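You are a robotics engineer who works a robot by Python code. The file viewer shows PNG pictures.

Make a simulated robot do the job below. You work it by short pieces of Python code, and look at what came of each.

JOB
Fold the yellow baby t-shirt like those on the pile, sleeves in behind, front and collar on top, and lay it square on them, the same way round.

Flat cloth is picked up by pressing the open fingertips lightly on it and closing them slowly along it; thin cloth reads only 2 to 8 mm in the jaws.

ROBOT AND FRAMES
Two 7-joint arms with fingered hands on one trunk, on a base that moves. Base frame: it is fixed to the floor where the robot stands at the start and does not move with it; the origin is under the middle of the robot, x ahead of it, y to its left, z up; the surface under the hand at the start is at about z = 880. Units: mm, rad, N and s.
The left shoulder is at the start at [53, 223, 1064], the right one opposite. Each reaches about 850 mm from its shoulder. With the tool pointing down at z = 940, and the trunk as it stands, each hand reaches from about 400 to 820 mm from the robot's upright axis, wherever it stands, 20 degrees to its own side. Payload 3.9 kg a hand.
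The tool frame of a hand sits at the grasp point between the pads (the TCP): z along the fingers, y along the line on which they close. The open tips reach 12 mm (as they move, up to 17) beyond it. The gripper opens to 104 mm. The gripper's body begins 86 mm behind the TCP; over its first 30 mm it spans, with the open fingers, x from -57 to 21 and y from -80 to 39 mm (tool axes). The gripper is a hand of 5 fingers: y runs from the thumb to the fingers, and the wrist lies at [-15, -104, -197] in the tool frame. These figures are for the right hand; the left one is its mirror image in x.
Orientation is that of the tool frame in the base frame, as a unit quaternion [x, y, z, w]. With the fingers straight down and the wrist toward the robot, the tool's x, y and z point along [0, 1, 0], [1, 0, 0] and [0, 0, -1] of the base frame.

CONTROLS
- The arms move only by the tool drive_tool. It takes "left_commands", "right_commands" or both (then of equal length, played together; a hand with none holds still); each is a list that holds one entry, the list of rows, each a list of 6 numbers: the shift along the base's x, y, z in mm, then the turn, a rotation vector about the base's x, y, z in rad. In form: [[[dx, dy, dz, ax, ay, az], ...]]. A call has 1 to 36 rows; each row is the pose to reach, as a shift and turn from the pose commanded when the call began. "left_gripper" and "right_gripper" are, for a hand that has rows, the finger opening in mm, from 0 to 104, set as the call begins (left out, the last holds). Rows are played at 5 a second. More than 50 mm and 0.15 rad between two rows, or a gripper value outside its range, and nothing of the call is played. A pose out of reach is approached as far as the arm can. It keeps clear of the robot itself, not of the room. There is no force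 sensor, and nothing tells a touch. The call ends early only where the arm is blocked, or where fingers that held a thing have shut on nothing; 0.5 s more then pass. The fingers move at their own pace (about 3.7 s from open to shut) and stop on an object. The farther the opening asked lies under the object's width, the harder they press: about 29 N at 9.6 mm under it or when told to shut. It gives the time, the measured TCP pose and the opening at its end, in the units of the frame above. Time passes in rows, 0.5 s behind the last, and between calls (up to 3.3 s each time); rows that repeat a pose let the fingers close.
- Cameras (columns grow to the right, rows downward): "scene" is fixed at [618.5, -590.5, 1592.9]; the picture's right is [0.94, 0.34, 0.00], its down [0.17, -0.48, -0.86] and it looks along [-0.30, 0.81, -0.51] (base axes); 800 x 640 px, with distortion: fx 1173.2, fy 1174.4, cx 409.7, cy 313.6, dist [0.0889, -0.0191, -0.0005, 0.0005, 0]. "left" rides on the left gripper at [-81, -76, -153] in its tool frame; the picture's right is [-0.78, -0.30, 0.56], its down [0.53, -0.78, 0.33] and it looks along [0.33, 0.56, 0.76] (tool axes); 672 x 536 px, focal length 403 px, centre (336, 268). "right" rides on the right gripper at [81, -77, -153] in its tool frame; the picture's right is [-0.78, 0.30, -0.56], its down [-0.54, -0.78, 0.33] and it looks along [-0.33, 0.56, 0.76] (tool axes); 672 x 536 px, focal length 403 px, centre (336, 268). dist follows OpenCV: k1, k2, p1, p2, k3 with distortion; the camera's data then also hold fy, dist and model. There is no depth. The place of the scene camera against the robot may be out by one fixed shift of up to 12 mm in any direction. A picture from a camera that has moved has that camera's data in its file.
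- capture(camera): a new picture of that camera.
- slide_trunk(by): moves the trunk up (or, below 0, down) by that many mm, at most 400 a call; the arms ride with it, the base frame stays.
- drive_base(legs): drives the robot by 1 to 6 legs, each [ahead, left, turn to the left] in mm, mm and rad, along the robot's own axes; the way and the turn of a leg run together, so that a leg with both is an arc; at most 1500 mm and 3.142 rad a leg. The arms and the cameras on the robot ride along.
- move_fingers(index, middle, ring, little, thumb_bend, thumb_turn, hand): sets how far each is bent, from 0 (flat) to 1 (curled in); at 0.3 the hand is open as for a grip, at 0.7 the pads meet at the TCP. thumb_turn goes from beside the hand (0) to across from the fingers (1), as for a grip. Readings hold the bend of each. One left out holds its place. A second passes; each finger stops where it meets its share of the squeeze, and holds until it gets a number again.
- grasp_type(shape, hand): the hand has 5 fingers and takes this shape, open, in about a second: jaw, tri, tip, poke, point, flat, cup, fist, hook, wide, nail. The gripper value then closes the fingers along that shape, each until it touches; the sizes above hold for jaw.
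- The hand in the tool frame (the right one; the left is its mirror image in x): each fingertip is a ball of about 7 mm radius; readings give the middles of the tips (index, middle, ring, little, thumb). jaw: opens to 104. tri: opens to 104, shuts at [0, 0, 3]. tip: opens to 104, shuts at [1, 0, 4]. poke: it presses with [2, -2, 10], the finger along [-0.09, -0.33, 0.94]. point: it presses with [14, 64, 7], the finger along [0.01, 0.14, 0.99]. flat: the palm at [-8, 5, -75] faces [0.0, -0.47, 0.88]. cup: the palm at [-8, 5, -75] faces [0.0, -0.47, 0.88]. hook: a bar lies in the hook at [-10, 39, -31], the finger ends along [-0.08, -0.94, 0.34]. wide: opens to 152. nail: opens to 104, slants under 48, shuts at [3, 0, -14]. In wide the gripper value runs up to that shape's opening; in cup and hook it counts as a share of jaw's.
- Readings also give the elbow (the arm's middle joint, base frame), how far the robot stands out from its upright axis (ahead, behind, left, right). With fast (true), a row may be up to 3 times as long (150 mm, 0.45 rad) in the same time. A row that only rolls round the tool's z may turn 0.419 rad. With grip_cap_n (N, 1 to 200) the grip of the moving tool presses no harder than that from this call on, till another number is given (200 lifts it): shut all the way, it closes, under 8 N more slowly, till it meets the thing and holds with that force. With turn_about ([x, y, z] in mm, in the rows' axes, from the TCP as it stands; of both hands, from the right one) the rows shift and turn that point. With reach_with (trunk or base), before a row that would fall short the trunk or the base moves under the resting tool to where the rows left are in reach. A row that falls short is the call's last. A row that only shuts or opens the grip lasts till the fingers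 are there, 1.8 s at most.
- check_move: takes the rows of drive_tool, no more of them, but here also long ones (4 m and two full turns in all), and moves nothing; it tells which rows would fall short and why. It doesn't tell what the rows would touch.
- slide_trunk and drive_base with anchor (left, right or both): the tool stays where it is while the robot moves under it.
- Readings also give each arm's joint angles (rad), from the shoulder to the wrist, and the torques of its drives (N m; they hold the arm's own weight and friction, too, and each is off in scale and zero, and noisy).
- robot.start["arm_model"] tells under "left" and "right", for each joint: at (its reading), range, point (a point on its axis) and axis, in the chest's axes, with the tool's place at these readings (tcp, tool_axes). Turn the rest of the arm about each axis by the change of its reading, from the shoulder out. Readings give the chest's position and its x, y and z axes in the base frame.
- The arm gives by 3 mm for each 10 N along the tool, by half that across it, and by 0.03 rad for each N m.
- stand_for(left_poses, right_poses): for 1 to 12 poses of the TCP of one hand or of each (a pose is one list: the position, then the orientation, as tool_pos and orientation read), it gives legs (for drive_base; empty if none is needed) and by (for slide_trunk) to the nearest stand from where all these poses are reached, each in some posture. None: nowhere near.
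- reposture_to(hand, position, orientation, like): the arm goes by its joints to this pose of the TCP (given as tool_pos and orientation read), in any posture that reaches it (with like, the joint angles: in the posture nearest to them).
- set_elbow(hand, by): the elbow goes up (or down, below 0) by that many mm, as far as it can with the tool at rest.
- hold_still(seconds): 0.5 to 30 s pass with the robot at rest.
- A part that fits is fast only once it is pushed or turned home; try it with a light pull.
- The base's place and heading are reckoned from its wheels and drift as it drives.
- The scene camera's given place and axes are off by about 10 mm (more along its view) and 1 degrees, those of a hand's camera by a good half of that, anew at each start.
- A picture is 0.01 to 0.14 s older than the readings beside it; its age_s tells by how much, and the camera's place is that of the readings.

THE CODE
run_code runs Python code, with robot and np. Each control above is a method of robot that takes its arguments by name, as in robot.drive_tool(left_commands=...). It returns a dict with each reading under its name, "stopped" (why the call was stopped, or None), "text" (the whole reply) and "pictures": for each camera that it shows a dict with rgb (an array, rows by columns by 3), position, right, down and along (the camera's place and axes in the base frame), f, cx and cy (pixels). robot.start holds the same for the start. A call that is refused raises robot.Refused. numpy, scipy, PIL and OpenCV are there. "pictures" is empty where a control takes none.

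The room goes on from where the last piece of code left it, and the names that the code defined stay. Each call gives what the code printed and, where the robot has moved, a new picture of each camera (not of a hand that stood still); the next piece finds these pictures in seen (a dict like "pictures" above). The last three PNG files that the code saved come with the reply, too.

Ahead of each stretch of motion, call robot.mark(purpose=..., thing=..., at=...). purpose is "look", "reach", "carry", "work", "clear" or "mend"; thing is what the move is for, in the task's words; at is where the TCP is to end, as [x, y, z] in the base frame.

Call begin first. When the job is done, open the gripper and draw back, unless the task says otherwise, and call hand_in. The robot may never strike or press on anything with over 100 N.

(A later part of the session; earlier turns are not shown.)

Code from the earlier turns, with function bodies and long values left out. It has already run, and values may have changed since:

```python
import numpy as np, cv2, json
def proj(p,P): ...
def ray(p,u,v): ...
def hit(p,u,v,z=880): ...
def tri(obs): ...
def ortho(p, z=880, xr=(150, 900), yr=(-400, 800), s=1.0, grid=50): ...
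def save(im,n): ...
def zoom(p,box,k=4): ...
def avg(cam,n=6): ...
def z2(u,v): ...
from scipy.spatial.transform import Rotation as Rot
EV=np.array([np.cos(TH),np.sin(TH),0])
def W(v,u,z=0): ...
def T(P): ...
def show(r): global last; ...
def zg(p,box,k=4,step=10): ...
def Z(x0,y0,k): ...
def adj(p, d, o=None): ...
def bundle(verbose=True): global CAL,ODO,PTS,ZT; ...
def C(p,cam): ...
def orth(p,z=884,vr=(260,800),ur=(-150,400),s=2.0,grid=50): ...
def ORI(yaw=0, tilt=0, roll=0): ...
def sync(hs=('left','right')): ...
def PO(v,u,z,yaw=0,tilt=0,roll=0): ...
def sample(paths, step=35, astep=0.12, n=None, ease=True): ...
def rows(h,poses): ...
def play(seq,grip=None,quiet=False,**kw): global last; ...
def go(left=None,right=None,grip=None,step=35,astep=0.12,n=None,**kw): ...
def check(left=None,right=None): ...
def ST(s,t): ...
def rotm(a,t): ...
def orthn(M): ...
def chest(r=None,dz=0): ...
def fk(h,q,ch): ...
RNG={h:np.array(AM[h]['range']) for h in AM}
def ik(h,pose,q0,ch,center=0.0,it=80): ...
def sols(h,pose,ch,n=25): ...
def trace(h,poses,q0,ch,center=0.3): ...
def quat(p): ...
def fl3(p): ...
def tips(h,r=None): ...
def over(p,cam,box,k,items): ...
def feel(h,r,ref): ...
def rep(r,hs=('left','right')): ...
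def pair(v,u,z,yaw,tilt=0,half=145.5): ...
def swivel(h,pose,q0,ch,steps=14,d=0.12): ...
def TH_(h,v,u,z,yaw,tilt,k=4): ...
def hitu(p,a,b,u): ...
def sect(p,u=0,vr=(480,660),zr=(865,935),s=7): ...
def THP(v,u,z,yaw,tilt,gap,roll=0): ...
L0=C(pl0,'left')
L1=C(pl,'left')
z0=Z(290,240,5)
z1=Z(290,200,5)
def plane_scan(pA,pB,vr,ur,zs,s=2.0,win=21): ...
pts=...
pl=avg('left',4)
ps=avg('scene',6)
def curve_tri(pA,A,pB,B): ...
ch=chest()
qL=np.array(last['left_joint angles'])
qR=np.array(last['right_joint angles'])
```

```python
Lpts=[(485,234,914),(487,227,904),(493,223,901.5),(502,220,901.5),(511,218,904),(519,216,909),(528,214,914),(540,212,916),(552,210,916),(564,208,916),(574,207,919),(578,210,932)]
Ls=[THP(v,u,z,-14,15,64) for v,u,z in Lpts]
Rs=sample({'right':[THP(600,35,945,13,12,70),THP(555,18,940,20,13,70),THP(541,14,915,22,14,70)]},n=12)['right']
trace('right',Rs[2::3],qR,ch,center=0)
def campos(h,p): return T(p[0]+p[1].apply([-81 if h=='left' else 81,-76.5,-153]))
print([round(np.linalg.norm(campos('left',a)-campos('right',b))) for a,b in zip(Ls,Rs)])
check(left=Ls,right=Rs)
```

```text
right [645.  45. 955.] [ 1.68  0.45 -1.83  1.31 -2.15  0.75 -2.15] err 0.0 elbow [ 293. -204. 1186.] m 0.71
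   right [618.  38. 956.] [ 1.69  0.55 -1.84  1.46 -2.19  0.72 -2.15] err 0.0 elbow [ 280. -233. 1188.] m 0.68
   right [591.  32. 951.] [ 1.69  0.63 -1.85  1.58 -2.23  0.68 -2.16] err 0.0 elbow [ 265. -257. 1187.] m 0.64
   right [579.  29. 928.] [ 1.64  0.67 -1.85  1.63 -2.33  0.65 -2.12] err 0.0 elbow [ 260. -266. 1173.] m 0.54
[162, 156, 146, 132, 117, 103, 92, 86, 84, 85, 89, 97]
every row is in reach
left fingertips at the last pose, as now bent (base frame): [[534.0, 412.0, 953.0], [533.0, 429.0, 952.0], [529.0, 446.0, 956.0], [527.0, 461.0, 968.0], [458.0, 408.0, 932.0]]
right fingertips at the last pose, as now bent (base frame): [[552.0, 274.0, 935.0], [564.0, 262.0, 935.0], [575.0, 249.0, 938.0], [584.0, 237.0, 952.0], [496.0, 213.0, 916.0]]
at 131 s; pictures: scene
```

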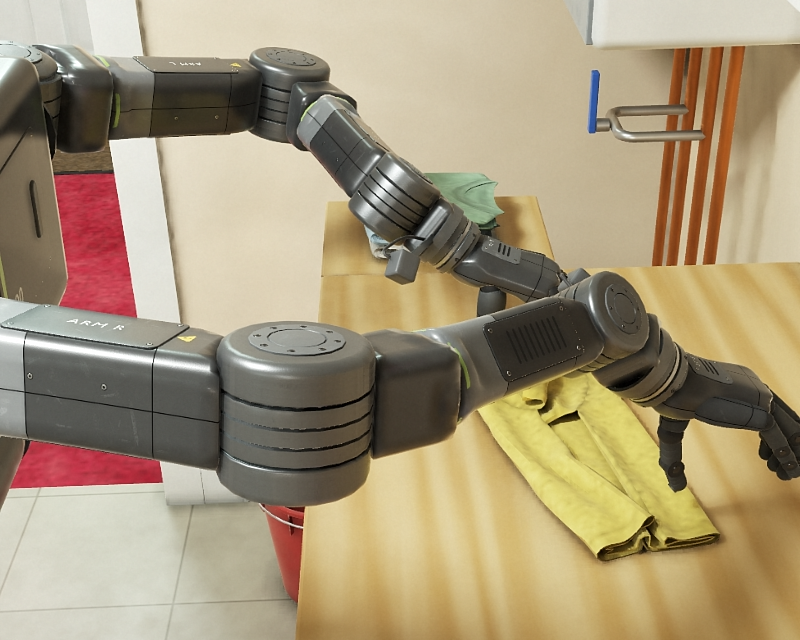

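```python
robot.mark(purpose='mend',thing="the yellow t-shirt's doubled-back cuff",at=fl3(Ls[-1][0]))
r=play({'left':Ls,'right':Rs})
print([T(x) for x in tips('left')],[T(x) for x in tips('right')])
pl=avg('left',4); pr=avg('right',4); ps=avg('scene',6)
save(orth(C(pr,'right'),892,(420,680),(-40,340),2.5),'or')
save(orth(C(pl,'left'),895,(420,680),(-40,340),2.5),'ol')
```

```text
t 134.8 stopped None
left vuz [613.22 200.58 945.6 ] gap 62.1 q [0.653, 0.746, 0.099, 0.085] elbow [ 291.03  498.74 1118.  ] j [1.429, 0.464, -1.496, 1.477, 0.667, -0.951, 1.023]
right vuz [577.94  29.17 929.  ] gap 69.9 q [0.391, 0.913, 0.113, 0.044] elbow [ 255.99 -265.46 1174.  ] j [1.642, 0.672, -1.857, 1.628, -2.318, 0.637, -2.112]
left err [-1.52 -0.26  0.35] 0.003 rows 12
right err [-1.07 -0.18  0.69] 0.008 rows 12
[array([648.63, 185.7 , 952.65]), array([653.33, 202.36, 951.58]), array([656.96, 218.76, 956.47]), array([660.19, 233.18, 967.17]), array([576.05, 209.62, 932.66])] [array([614.51,  50.46, 935.51]), array([620.86,  33.94, 934.88]), array([626.91,  18.67, 938.12]), array([631.11,   4.07, 951.83]), array([539.09,  14.04, 915.17])]
at 135 s; pictures: scene, right, left, or.png, ol.png
```

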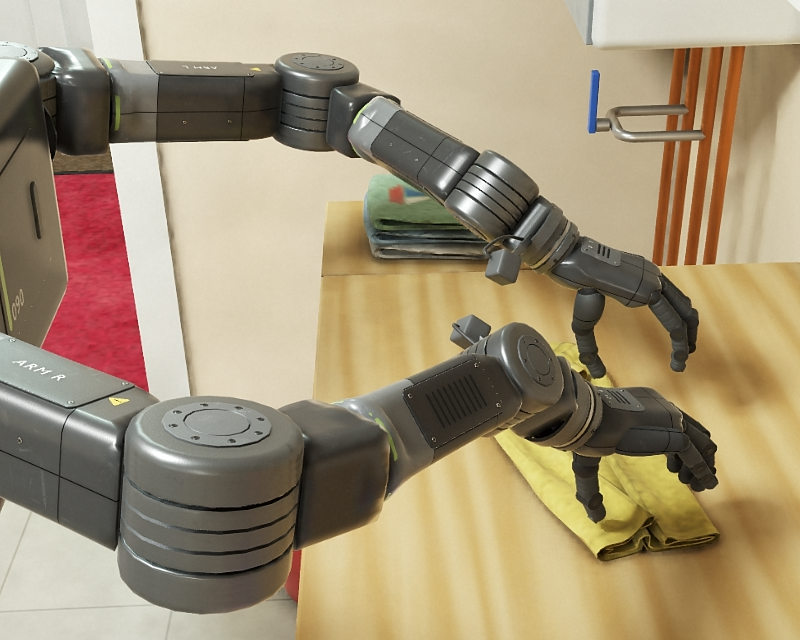

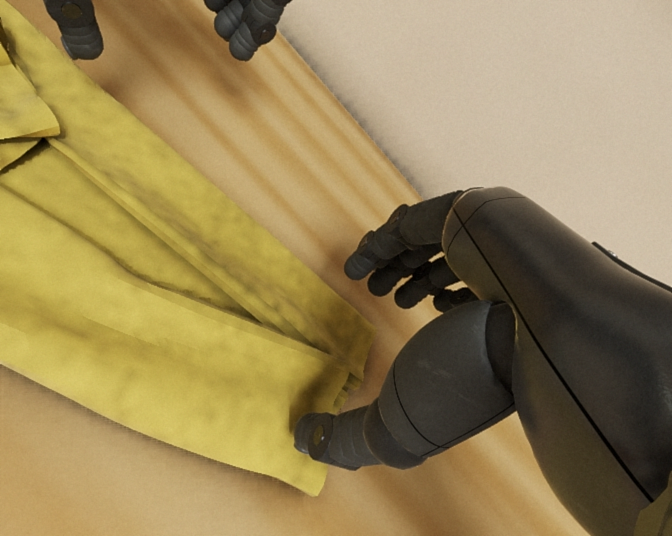

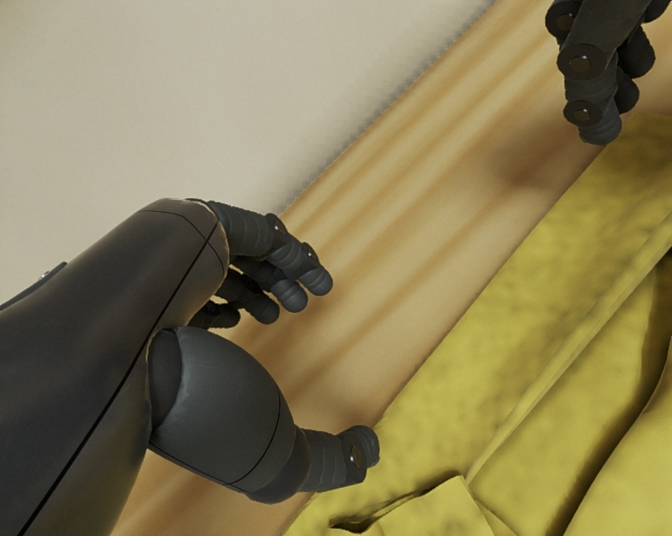

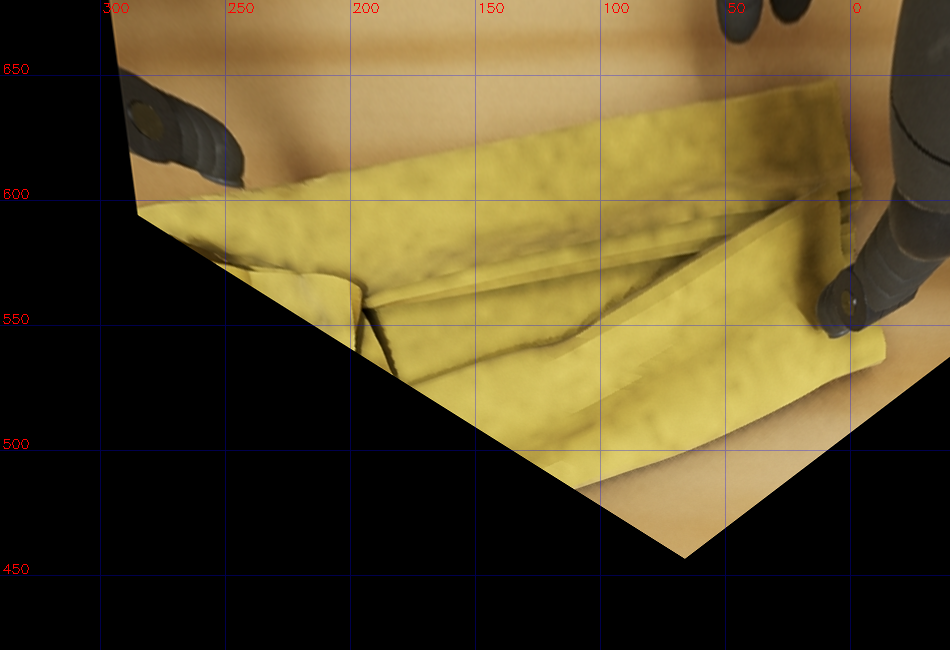

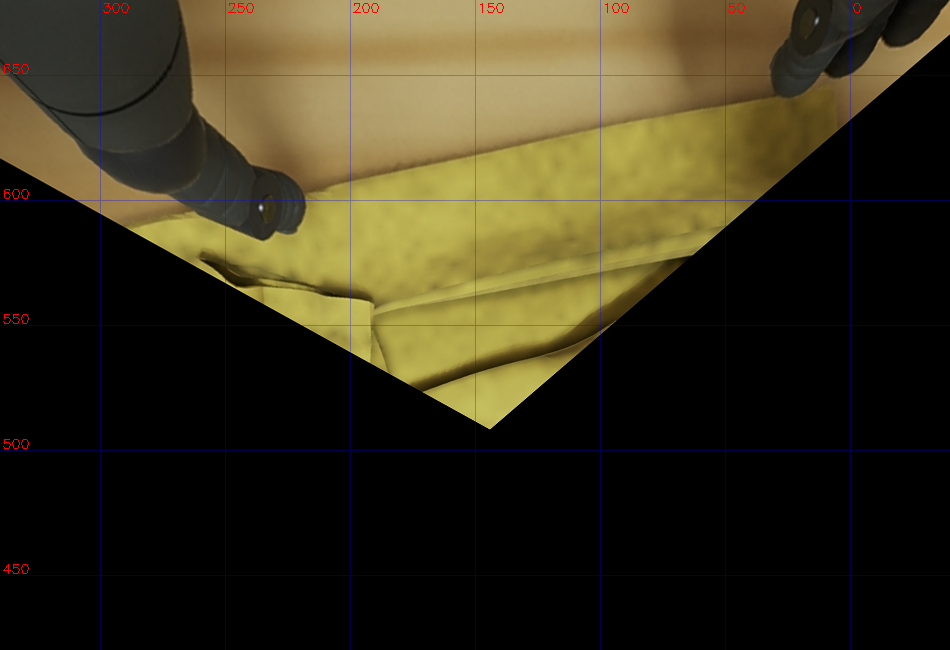

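```python
Lp=THP(452,285,918,0,15,64)
robot.mark(purpose='reach',thing="the yellow t-shirt's near shoulder",at=fl3(Lp[0]))
r=go(left=[THP(510,252,945,-7,15,64),Lp],step=40)
print([T(x) for x in tips('left')])
pl=avg('left',4); ps=avg('scene',6)
save(orth(C(pl,'left'),893,(400,680),(-20,380),2.5),'ol')
```

```text
t 136.4 stopped None
left vuz [489.1  284.63 931.6 ] gap 62.1 q [0.557, 0.82, 0.108, 0.073] elbow [ 233.87  584.98 1105.  ] j [1.333, 0.775, -1.506, 2.063, 0.44, -1.337, 1.412]
right vuz [578.3   29.25 929.  ] gap 69.9 q [0.391, 0.913, 0.112, 0.044] elbow [ 256.36 -264.53 1174.  ] j [1.642, 0.67, -1.859, 1.625, -2.318, 0.635, -2.114]
left err [-0.76 -0.37  0.35] 0.001 rows 5
[array([527.06, 278.78, 938.65]), array([527.59, 296.08, 937.55]), array([527.14, 312.87, 942.41]), array([526.79, 327.67, 953.08]), array([450.84, 284.38, 918.67])]
at 136 s; pictures: scene, left, ol.png
```

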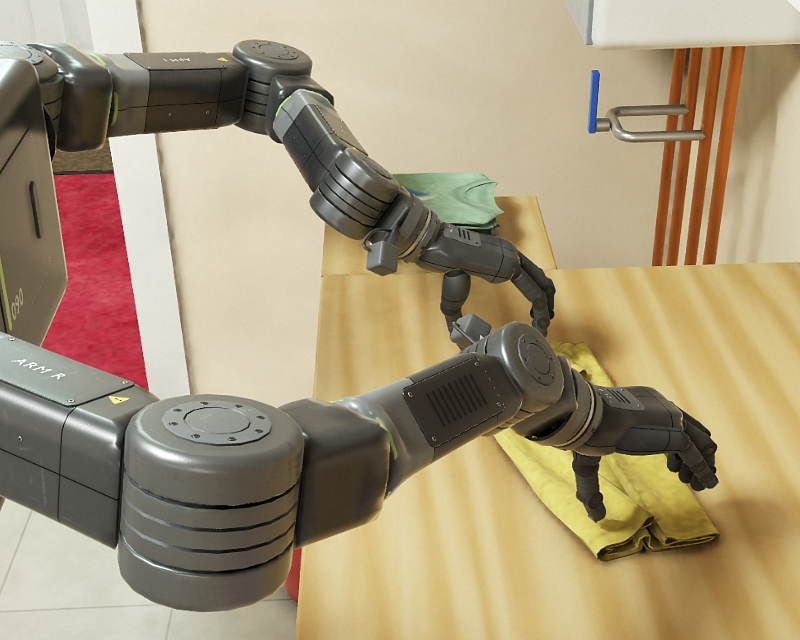

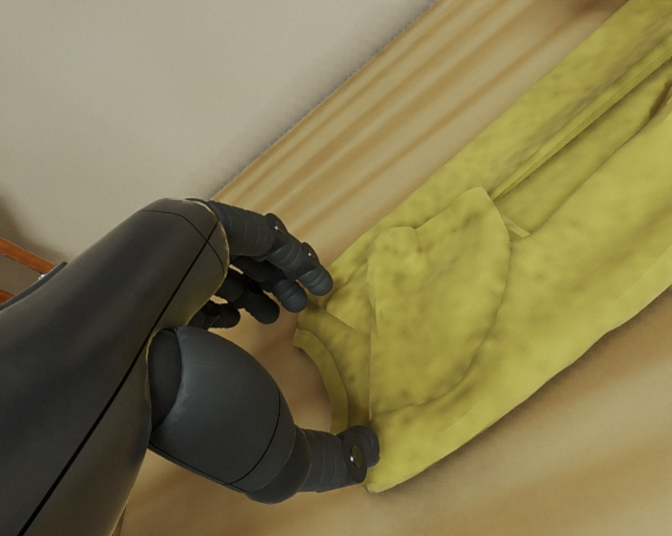

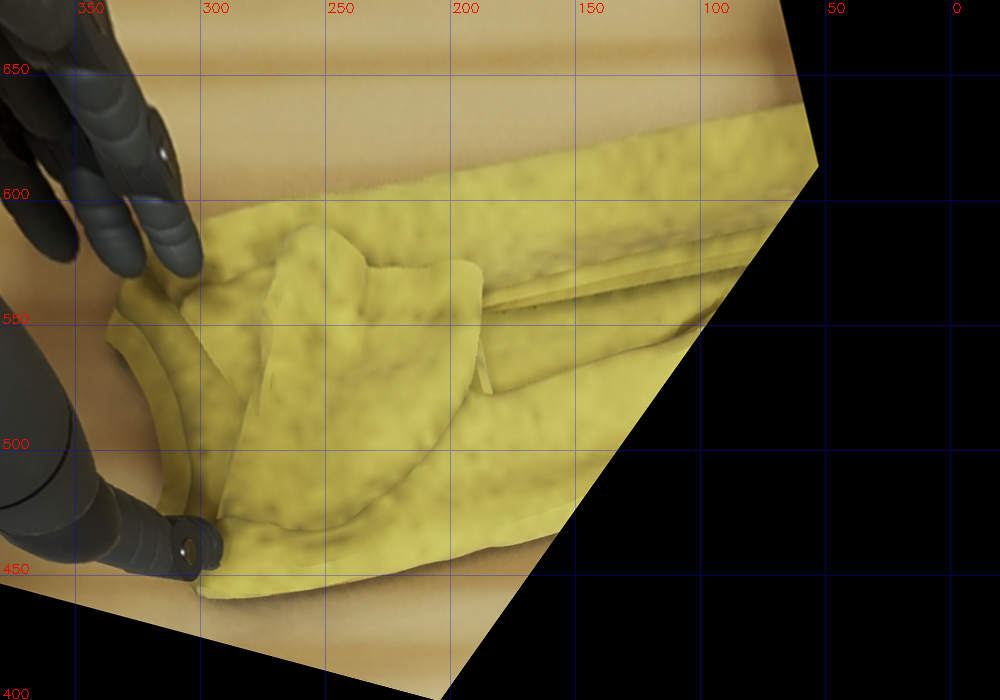

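```python
REF=last
endL=THP(396,283,892.5,0,13,64); endR=THP(399,0,892.5,15,12,70)
check(left=[THP(455,278,892.5,0,15,64),endL],right=[THP(544,13,892.5,22,14,70),endR])
robot.mark(purpose='mend',thing="the yellow t-shirt: draw it straight and pull out the ruck at the hem",at=fl3(endR[0]))
r=play({'left':[THP(454,281,z,0,15,64) for z in (905,896)]+[THP(456,278,892.5,0,15,64)],'right':[THP(544,13,z,22,14,70) for z in (904,896,892.5)]})
rep(r); print([T(x) for x in tips('left')],[T(x) for x in tips('right')])
```

```text
every row is in reach
left fingertips at the last pose, as now bent (base frame): [[335.0, 431.0, 911.0], [330.0, 447.0, 910.0], [324.0, 463.0, 914.0], [318.0, 477.0, 926.0], [262.0, 409.0, 893.0]]
right fingertips at the last pose, as now bent (base frame): [[433.0, 202.0, 910.0], [443.0, 188.0, 910.0], [453.0, 174.0, 913.0], [461.0, 161.0, 927.0], [370.0, 147.0, 893.0]]
t 137.4 stopped None
left vuz [491.84 277.72 906.  ] gap 62.1 q [0.558, 0.82, 0.108, 0.073] elbow [ 235.  577. 1090.] j [1.281, 0.744, -1.524, 2.021, 0.375, -1.312, 1.435]
right vuz [580.84  28.34 906.7 ] gap 69.9 q [0.392, 0.912, 0.112, 0.044] elbow [ 258.4  -262.12 1160.  ] j [1.59, 0.66, -1.855, 1.592, -2.368, 0.607, -2.094]
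left err [-2.02 -0.28  0.25] 0.003 rows 3
right err [-1.17 -0.01  0.89] 0.009 rows 3
left z 906.0 cmd 905.8 F [-0.03 -0.05  0.52] dt [ 0.96  0.03  0.08 -0.61  0.19 -0.01 -0.02] gap 62.1 tips [[-5.8, 38.5, 3.0], [11.5, 38.7, 4.2], [-0.3, -40.3, 2.6]]
right z 906.7 cmd 905.8 F [0.68 0.11 0.3 ] dt [ 0.49 -0.32 -0.54 -0.23  0.18  0.02 -0.08] gap 69.9 tips [[6.1, 42.2, 3.8], [-11.6, 41.8, 4.2], [0.4, -43.8, 3.4]]
[array([529.79, 271.81, 913.05]), array([530.35, 289.11, 911.95]), array([529.93, 305.91, 916.81]), array([529.6 , 320.7 , 927.49]), array([453.58, 277.54, 893.07])] [array([617.47,  49.54, 913.13]), array([623.78,  33.  , 912.52]), array([629.79,  17.72, 915.76]), array([633.97,   3.12, 929.48]), array([541.93,  13.29, 892.94])]
at 137 s; pictures: scene, right, left
```

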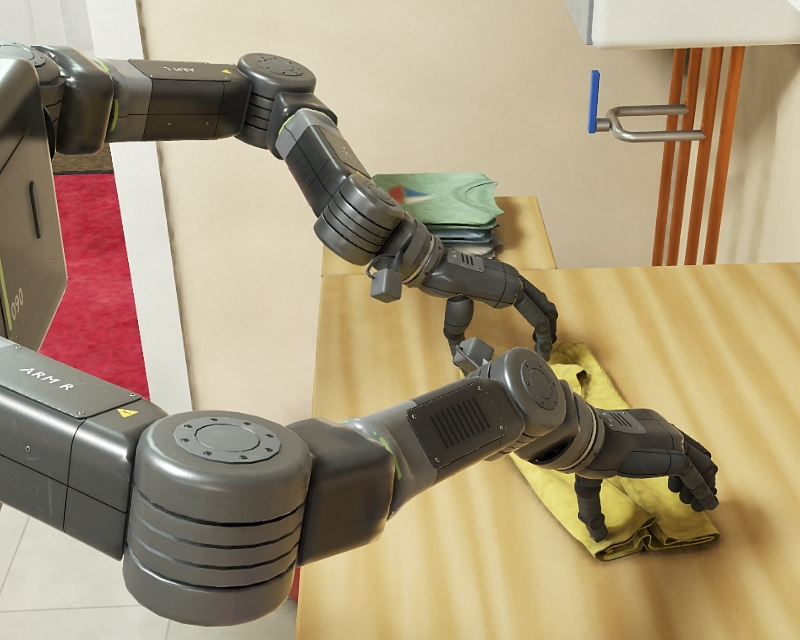

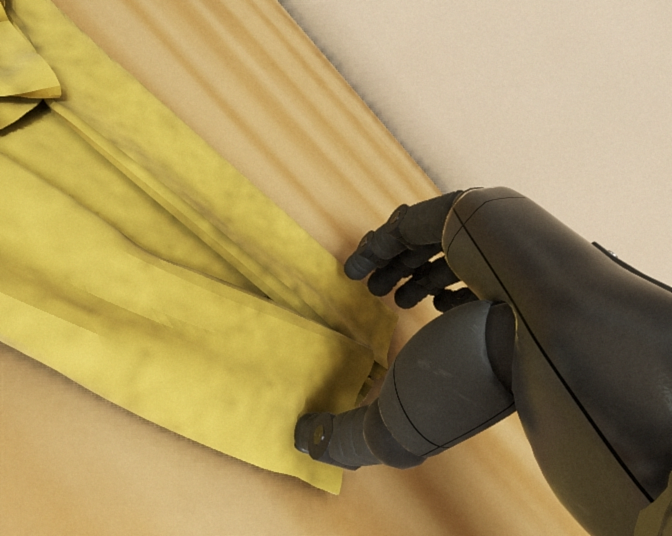

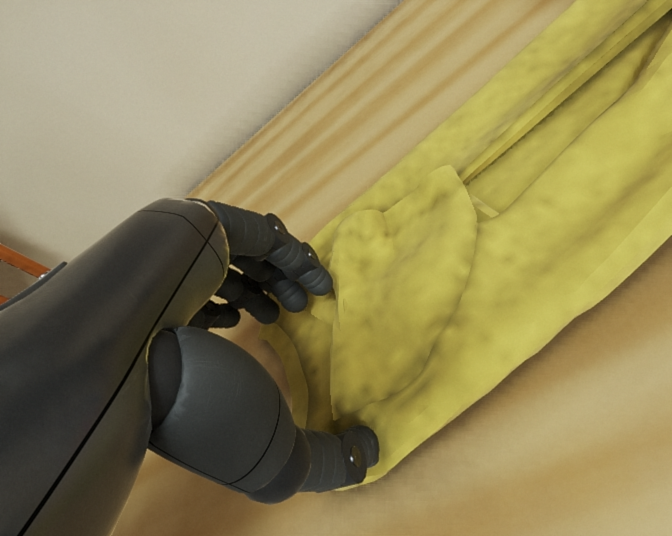

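```python
ts=np.concatenate([[0],np.cumsum([.4,.8,1,1,1,1,1,1,.8,.4])]);ts/=ts[-1]
Ls=[THP(456-58*t,278+5*t,890,0,15-1*t,64) for t in ts]
Rs=[THP(544-145*t,13-13*t-3*np.sin(np.pi*t),889.7,22-7*t,14-2*t,70) for t in ts]
r=play({'left':Ls,'right':Rs})
rep(r); print([T(x) for x in tips('left')],[T(x) for x in tips('right')])
pl=avg('left',4); pr=avg('right',4); ps=avg('scene',6)
save(orth(C(pl,'left'),892,(330,610),(-40,380),2.5),'ol')
save(orth(C(pr,'right'),892,(330,610),(-40,380),2.5),'or')
save(sect(C(ps,'scene'),-12,(370,560)),'sec')
```

```text
t 140.0 stopped None
left vuz [434.9 282.3 904.3] gap 62.9 q [0.558, 0.821, 0.1, 0.069] elbow [ 220.11  593.69 1087.  ] j [1.248, 0.81, -1.543, 2.213, 0.344, -1.422, 1.501]
right vuz [437.96  10.62 902.7 ] gap 71.6 q [0.445, 0.889, 0.094, 0.047] elbow [ 206.69 -319.03 1145.  ] j [1.515, 0.892, -1.822, 2.171, -2.683, 1.023, -1.744]
left err [-1.19 -0.7   1.71] 0.003 rows 11
right err [-1.06 -0.11  1.13] 0.002 rows 11
left z 904.3 cmd 902.6 F [ 0.04 -0.32  3.66] dt [-2.92  1.28 -1.53 -0.04  0.44 -0.11 -0.04] gap 62.9 tips [[-5.8, 38.5, 3.0], [11.5, 38.7, 4.2], [0.2, -40.7, 2.6]]
right z 902.7 cmd 901.6 F [1.42 1.71 0.13] dt [-3.57  1.02 -0.99  1.41 -0.13  0.37 -0.09] gap 71.6 tips [[6.1, 42.2, 3.8], [-11.6, 41.8, 4.2], [0.4, -43.8, 3.4]]
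[array([472.98, 276.44, 910.68]), array([473.49, 293.73, 909.54]), array([473.15, 310.54, 914.36]), array([473.  , 325.36, 925.01]), array([396.03, 282.56, 891.96])] [array([476.98,  27.48, 907.81]), array([481.3 ,  10.31, 907.33]), array([485.57,  -5.53, 910.7 ]), array([488.4 , -20.3 , 924.57]), array([397.2 ,   0.02, 890.22])]
at 140 s; pictures: scene, right, left, ol.png, or.png, sec.png
```

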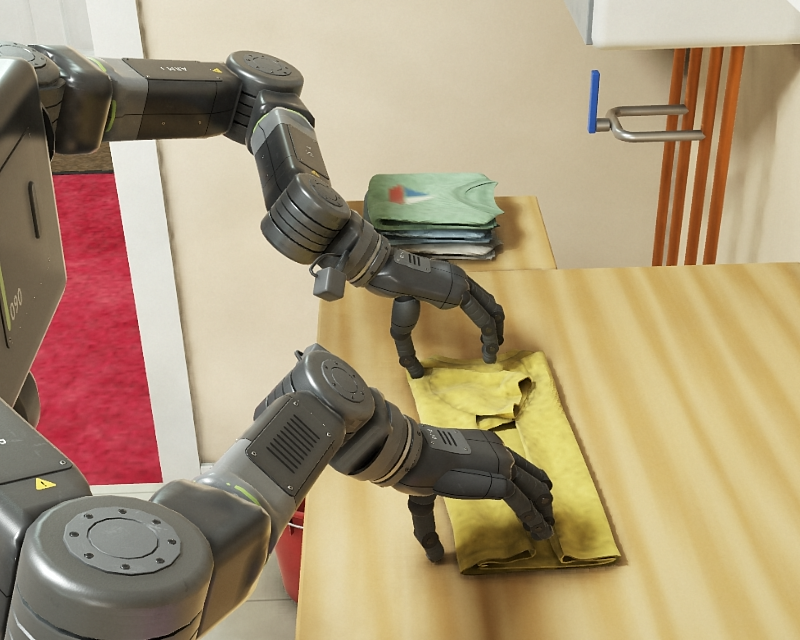

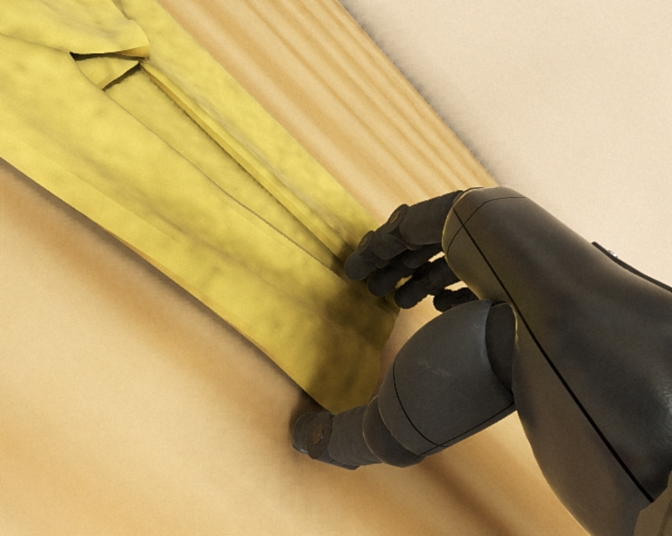

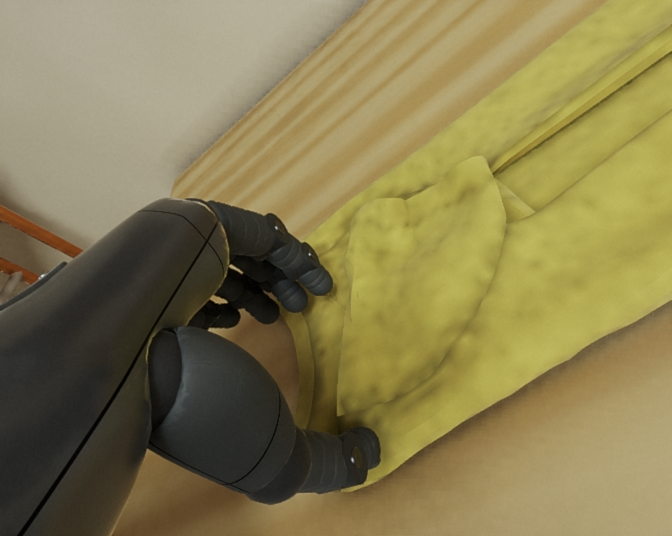

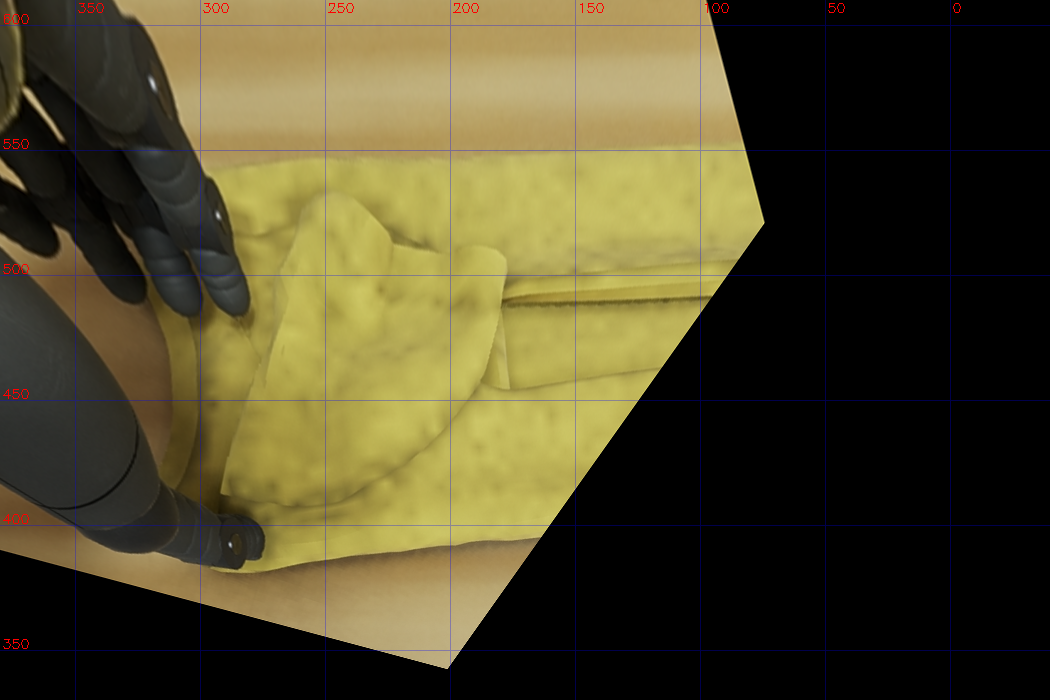

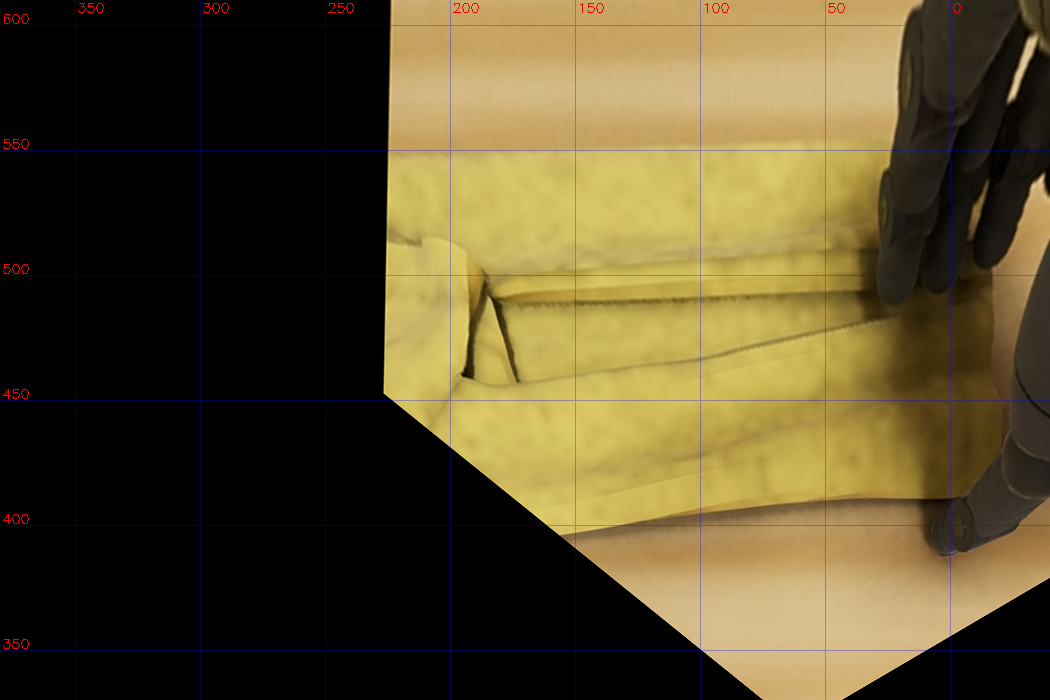

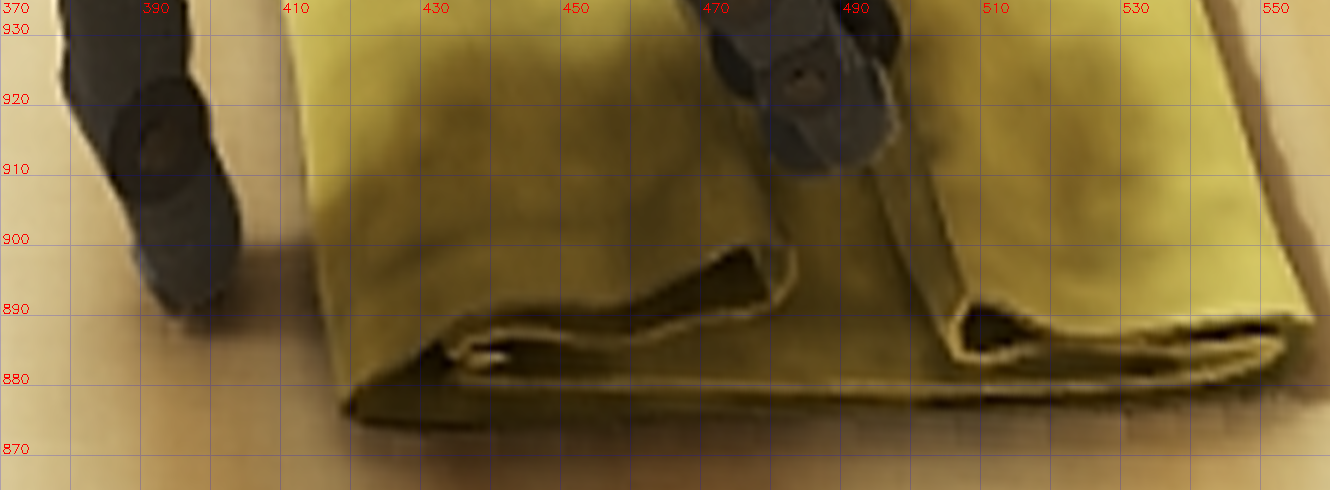

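```python
ch=chest(); qL=np.array(last['left_joint angles']); qR=np.array(last['right_joint angles'])
def PF(v,u,z,yaw,tilt=0,flip=0,roll=0):
    # flip + : fingers swing toward -u (about the v axis)
    return (W(v,u,z),Rot.from_rotvec(-np.radians(flip)*EV)*ORI(yaw,tilt,roll))
print(T(PF(0,0,0,0,0,30)[1].apply([0,0,1])))
def best(h,pose,q0):
    q=np.array(q0)
    q,e,el,m=ik(h,pose,q,ch,center=1.0,it=150)
    return q,round(e,1),T(el).round(),round(m,2)
for yaw in (40,50,60,70,80,90):
    print('yaw',yaw)
    for nm,p in [('start',PF(436,8,892,yaw,0)),('mid',PF(428,160,1060,yaw,0,10)),('end0',PF(415,325,920,yaw,0,0)),('end20',PF(415,325,920,yaw,0,20)),('end35',PF(415,325,920,yaw,0,35))]:
        print('   ',nm,*best('right',p,[1.6,0.6,-1.9,1.8,-1.7,0.8,-2.6]))
```

```text
[-0.   -0.5  -0.87]
yaw 40
    start [ 1.56  0.9  -1.77  1.96 -2.02  0.78 -2.6 ] 0.0 [ 208. -321. 1154.] 0.4
    mid [ 1.96  0.37 -1.67  1.79 -1.71  1.21 -2.4 ] 0.0 [ 285. -177. 1275.] 0.61
    end0 [ 1.64 -0.03 -1.77  1.53 -2.11  1.   -2.07] 0.0 [ 318.  -50. 1175.] 0.37
    end20 [ 1.67 -0.26 -1.77  1.27 -1.95  1.28 -2.31] 0.0 [ 303.   23. 1185.] 0.15
    end35 [ 1.63 -0.38 -1.76  0.99 -1.95  1.5  -2.51] 55.8 [ 289.   62. 1172.] 0.02
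yaw 50
    start [ 1.57  0.9  -1.79  1.91 -1.81  0.71 -2.93] 0.0 [ 208. -322. 1158.] 0.08
    mid [ 1.91  0.39 -1.62  1.75 -1.63  1.18 -2.64] 0.0 [ 287. -185. 1260.] 0.37
    end0 [ 1.64 -0.   -1.77  1.51 -2.01  0.88 -2.3 ] 0.0 [ 318.  -59. 1176.] 0.4
    end20 [ 1.66 -0.23 -1.75  1.25 -1.86  1.21 -2.52] 0.0 [ 306.   14. 1184.] 0.18
    end35 [ 1.63 -0.38 -1.75  0.97 -1.86  1.45 -2.7 ] 36.4 [ 289.   62. 1174.] 0.02
yaw 60
    start [ 1.49  0.89 -1.67  1.83 -1.61  0.77 -2.98] 100.9 [ 208. -320. 1142.] 0.02
    mid [ 1.84  0.4  -1.54  1.7  -1.56  1.2  -2.88] 0.0 [ 292. -188. 1241.] 0.12
    end0 [ 1.64  0.02 -1.78  1.48 -1.86  0.79 -2.58] 0.0 [ 319.  -65. 1177.] 0.42
    end20 [ 1.65 -0.21 -1.73  1.22 -1.77  1.17 -2.76] 0.0 [ 308.    8. 1180.] 0.19
    end35 [ 1.63 -0.38 -1.73  0.93 -1.77  1.41 -2.91] 27.1 [ 289.   62. 1173.] 0.02
yaw 70
    start [ 1.23  0.84 -1.29  1.74 -1.57  1.   -2.98] 202.3 [ 207. -309. 1088.] 0.02
    mid [ 1.73  0.39 -1.41  1.64 -1.52  1.29 -2.98] 45.0 [ 298. -184. 1210.] 0.02
    end0 [ 1.6   0.03 -1.73  1.42 -1.7   0.78 -2.91] 0.0 [ 319.  -68. 1163.] 0.09
    end20 [ 1.63 -0.2  -1.7   1.16 -1.66  1.16 -2.98] 9.0 [ 308.    6. 1174.] 0.02
    end35 [ 1.63 -0.38 -1.73  0.86 -1.65  1.39 -2.98] 74.7 [ 289.   62. 1173.] 0.02
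yaw 80
    start [ 1.09  0.74 -1.06  1.64 -1.55  1.21 -2.98] 283.3 [ 214. -286. 1054.] 0.02
    mid [ 1.61  0.34 -1.25  1.55 -1.52  1.42 -2.98] 119.4 [ 305. -169. 1177.] 0.02
    end0 [ 1.52  0.02 -1.62  1.34 -1.58  0.85 -2.98] 89.1 [ 317.  -67. 1141.] 0.02
    end20 [ 1.59 -0.22 -1.64  1.07 -1.58  1.19 -2.98] 98.1 [ 307.   11. 1162.] 0.02
    end35 [ 1.59 -0.38 -1.68  0.73 -1.6   1.43 -2.98] 169.9 [ 288.   62. 1164.] 0.02
yaw 90
    start [ 1.05  0.64 -0.94  1.52 -1.54  1.38 -2.98] 353.5 [ 226. -261. 1037.] 0.02
    mid [ 1.54  0.27 -1.13  1.45 -1.5   1.55 -2.98] 189.8 [ 310. -149. 1157.] 0.02
    end0 [ 1.41 -0.02 -1.44  1.23 -1.56  1.02 -2.98] 193.7 [ 312.  -53. 1108.] 0.02
    end20 [ 1.53 -0.26 -1.54  0.93 -1.55  1.29 -2.98] 189.8 [ 302.   25. 1146.] 0.02
    end35 [ 1.56 -0.38 -1.61  0.52 -1.57  1.49 -2.98] 312.5 [ 288.   62. 1155.] 0.02
at 140 s; pictures: none, as the robot has not moved
```

```python
Lw=[PO(440,282,935,-5,12),PO(510,180,985,-45,6),PO(560,50,960,-84,3),PO(540,8,920,-87,3),PO(540,8,893,-87,3),PF(536,70,960,-87,3,8),PF(530,165,1030,-87,3,18),PF(524,255,985,-87,3,32),PF(520,300,928,-87,3,40)]
Rw=[PO(436,10,925,20,10),PO(436,8,930,30,8),PO(437,7,930,42,5),PO(438,6,920,45,5),PO(438,6,892,45,5),PF(438,68,960,45,5,3),PF(433,163,1030,48,5,8),PF(428,253,985,52,5,14),PF(424,296,935,55,5,18)]
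q=trace('left',Lw,qL,ch,center=0.1); q=trace('right',Rw,qR,ch,center=0.1)
check(left=Lw,right=Rw)
```

```text
left [440. 282. 935.] [ 1.32  0.85 -1.48  2.22  0.51 -1.36  1.37] err 0.0 elbow [ 218.  601. 1108.] m 0.3
   left [510. 180. 985.] [ 1.53  0.6  -1.47  1.69  1.25 -0.92  0.39] err 0.0 elbow [ 276.  537. 1152.] m 0.82
   left [560.  50. 960.] [ 1.49 -0.01 -1.31  0.71  1.8  -1.15 -0.86] err 0.0 elbow [ 319.  345. 1136.] m 0.39
   left [540.   8. 920.] [ 1.41 -0.11 -1.3   0.65  1.75 -1.11 -0.91] err 0.0 elbow [ 312.  312. 1114.] m 0.29
   left [540.   8. 893.] [ 1.37 -0.13 -1.28  0.6   1.72 -1.09 -0.95] err 0.0 elbow [ 308.  306. 1099.] m 0.27
   left [536.  70. 960.] [ 1.36  0.16 -1.17  0.98  1.77 -1.13 -0.87] err 0.0 elbow [ 312.  401. 1097.] m 0.56
   left [ 530.  165. 1030.] [ 1.31  0.42 -0.97  1.18  1.92 -1.23 -0.91] err 0.0 elbow [ 291.  486. 1093.] m 0.77
   left [524. 255. 985.] [ 1.05  0.56 -0.73  1.14  2.09 -1.32 -1.22] err 0.0 elbow [ 244.  530. 1033.] m 0.69
   left [520. 300. 928.] [ 0.91  0.53 -0.57  0.95  2.15 -1.46 -1.46] err 0.0 elbow [226. 524. 999.] m 0.55
   right [436.  10. 925.] [ 1.53  0.93 -1.73  2.17 -2.5   0.99 -1.94] err 0.0 elbow [ 200. -328. 1151.] m 0.34
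   right [436.   8. 930.] [ 1.56  0.96 -1.72  2.12 -2.29  0.84 -2.24] err 0.0 elbow [ 191. -336. 1157.] m 0.4
   right [437.   7. 930.] [ 1.63  0.96 -1.77  2.02 -1.97  0.72 -2.65] err 0.0 elbow [ 193. -335. 1171.] m 0.36
   right [438.   6. 920.] [ 1.62  0.96 -1.79  1.99 -1.92  0.68 -2.75] err 0.0 elbow [ 193. -334. 1167.] m 0.25
   right [438.   6. 892.] [ 1.57  0.94 -1.82  1.96 -1.99  0.62 -2.72] err 0.0 elbow [ 196. -332. 1156.] m 0.28
   right [438.  68. 960.] [ 1.7   0.77 -1.74  1.99 -1.95  0.85 -2.56] err 0.0 elbow [ 238. -292. 1189.] m 0.44
   right [ 433.  163. 1030.] [ 1.85  0.45 -1.67  1.85 -1.8   1.04 -2.51] err 0.0 elbow [ 286. -203. 1240.] m 0.49
   right [428. 253. 985.] [ 1.81  0.12 -1.73  1.62 -1.83  1.06 -2.5 ] err 0.0 elbow [ 313.  -99. 1231.] m 0.5
   right [424. 296. 935.] [ 1.72 -0.05 -1.78  1.45 -1.85  1.05 -2.55] err 0.0 elbow [ 316.  -42. 1203.] m 0.35
every row is in reach
left fingertips at the last pose, as now bent (base frame): [[379.0, 441.0, 952.0], [395.0, 447.0, 952.0], [410.0, 455.0, 955.0], [421.0, 468.0, 964.0], [359.0, 495.0, 898.0]]
right fingertips at the last pose, as now bent (base frame): [[288.0, 472.0, 924.0], [304.0, 468.0, 927.0], [320.0, 466.0, 933.0], [333.0, 467.0, 948.0], [274.0, 389.0, 940.0]]
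at 140 s; pictures: scene
```

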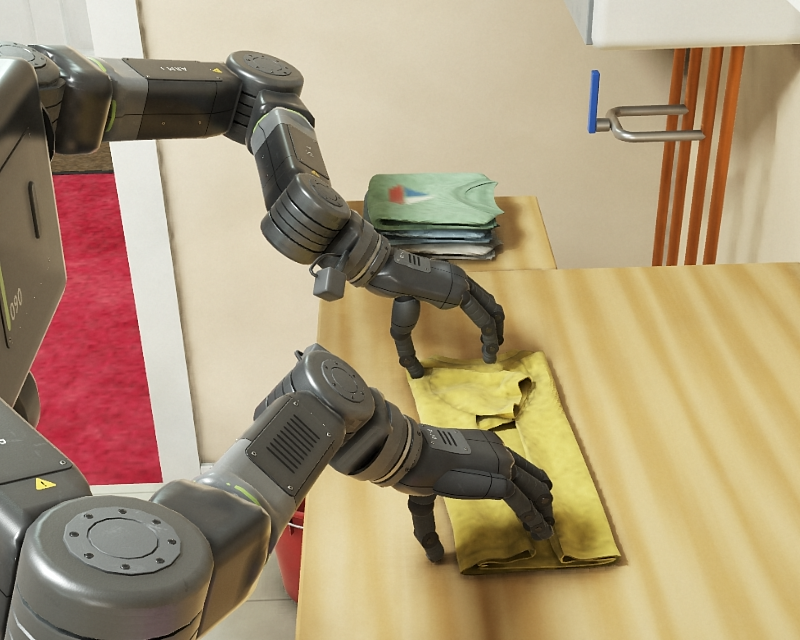

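```python
robot.mark(purpose='reach',thing="the yellow t-shirt's two hem corners",at=fl3(W(540,8,922)))
Lw=[PO(437,280,935,-3,13),PO(510,185,985,-45,6),PO(548,60,965,-80,3),PO(541,10,922,-87,3)]
Rw=[PO(437,10,925,18,11),PO(434,6,930,33,7),PO(435,5,928,43,5),PO(436,5,920,45,5)]
r=go(left=Lw,right=Rw,grip={'left':26,'right':26},step=42,astep=0.13)
print([T(x) for x in tips('left')],[T(x) for x in tips('right')])
pl=avg('left',4); pr=avg('right',4); ps=avg('scene',6)
save(orth(C(pl,'left'),890,(370,600),(-60,200),4),'ol')
save(orth(C(pr,'right'),890,(370,600),(-60,200),4),'or')
save(orth(C(ps,'scene'),890,(330,610),(-60,380),2.5),'os')
```

```text
t 144.0 stopped None
left vuz [540.38   9.68 922.9 ] gap 24.3 q [0.976, 0.215, 0.005, 0.027] elbow [ 313.08  318.84 1124.  ] j [1.452, -0.096, -1.414, 0.656, 1.873, -1.07, -0.911]
right vuz [435.24   4.06 921.  ] gap 26.7 q [0.204, 0.978, 0.043, 0.008] elbow [ 193.71 -330.01 1195.  ] j [1.759, 0.942, -1.974, 2.0, -1.925, 0.585, -2.683]
left err [-0.62 -0.32  0.9 ] 0.004 rows 14
right err [-0.76 -0.94  1.  ] 0.005 rows 14
[array([535.77, -10.56, 920.6 ]), array([551.85,  -9.63, 919.47]), array([569.72,  -8.45, 924.93]), array([584.75, -10.05, 935.55]), array([539.53,  30.45, 918.35])] [array([445.44,  22.89, 918.49]), array([457.57,  10.42, 919.15]), array([469.77,  -1.71, 922.24]), array([480.48, -11.13, 935.15]), array([421.04, -10.71, 916.49])]
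at 144 s; pictures: scene, right, left, ol.png, or.png, os.png
```

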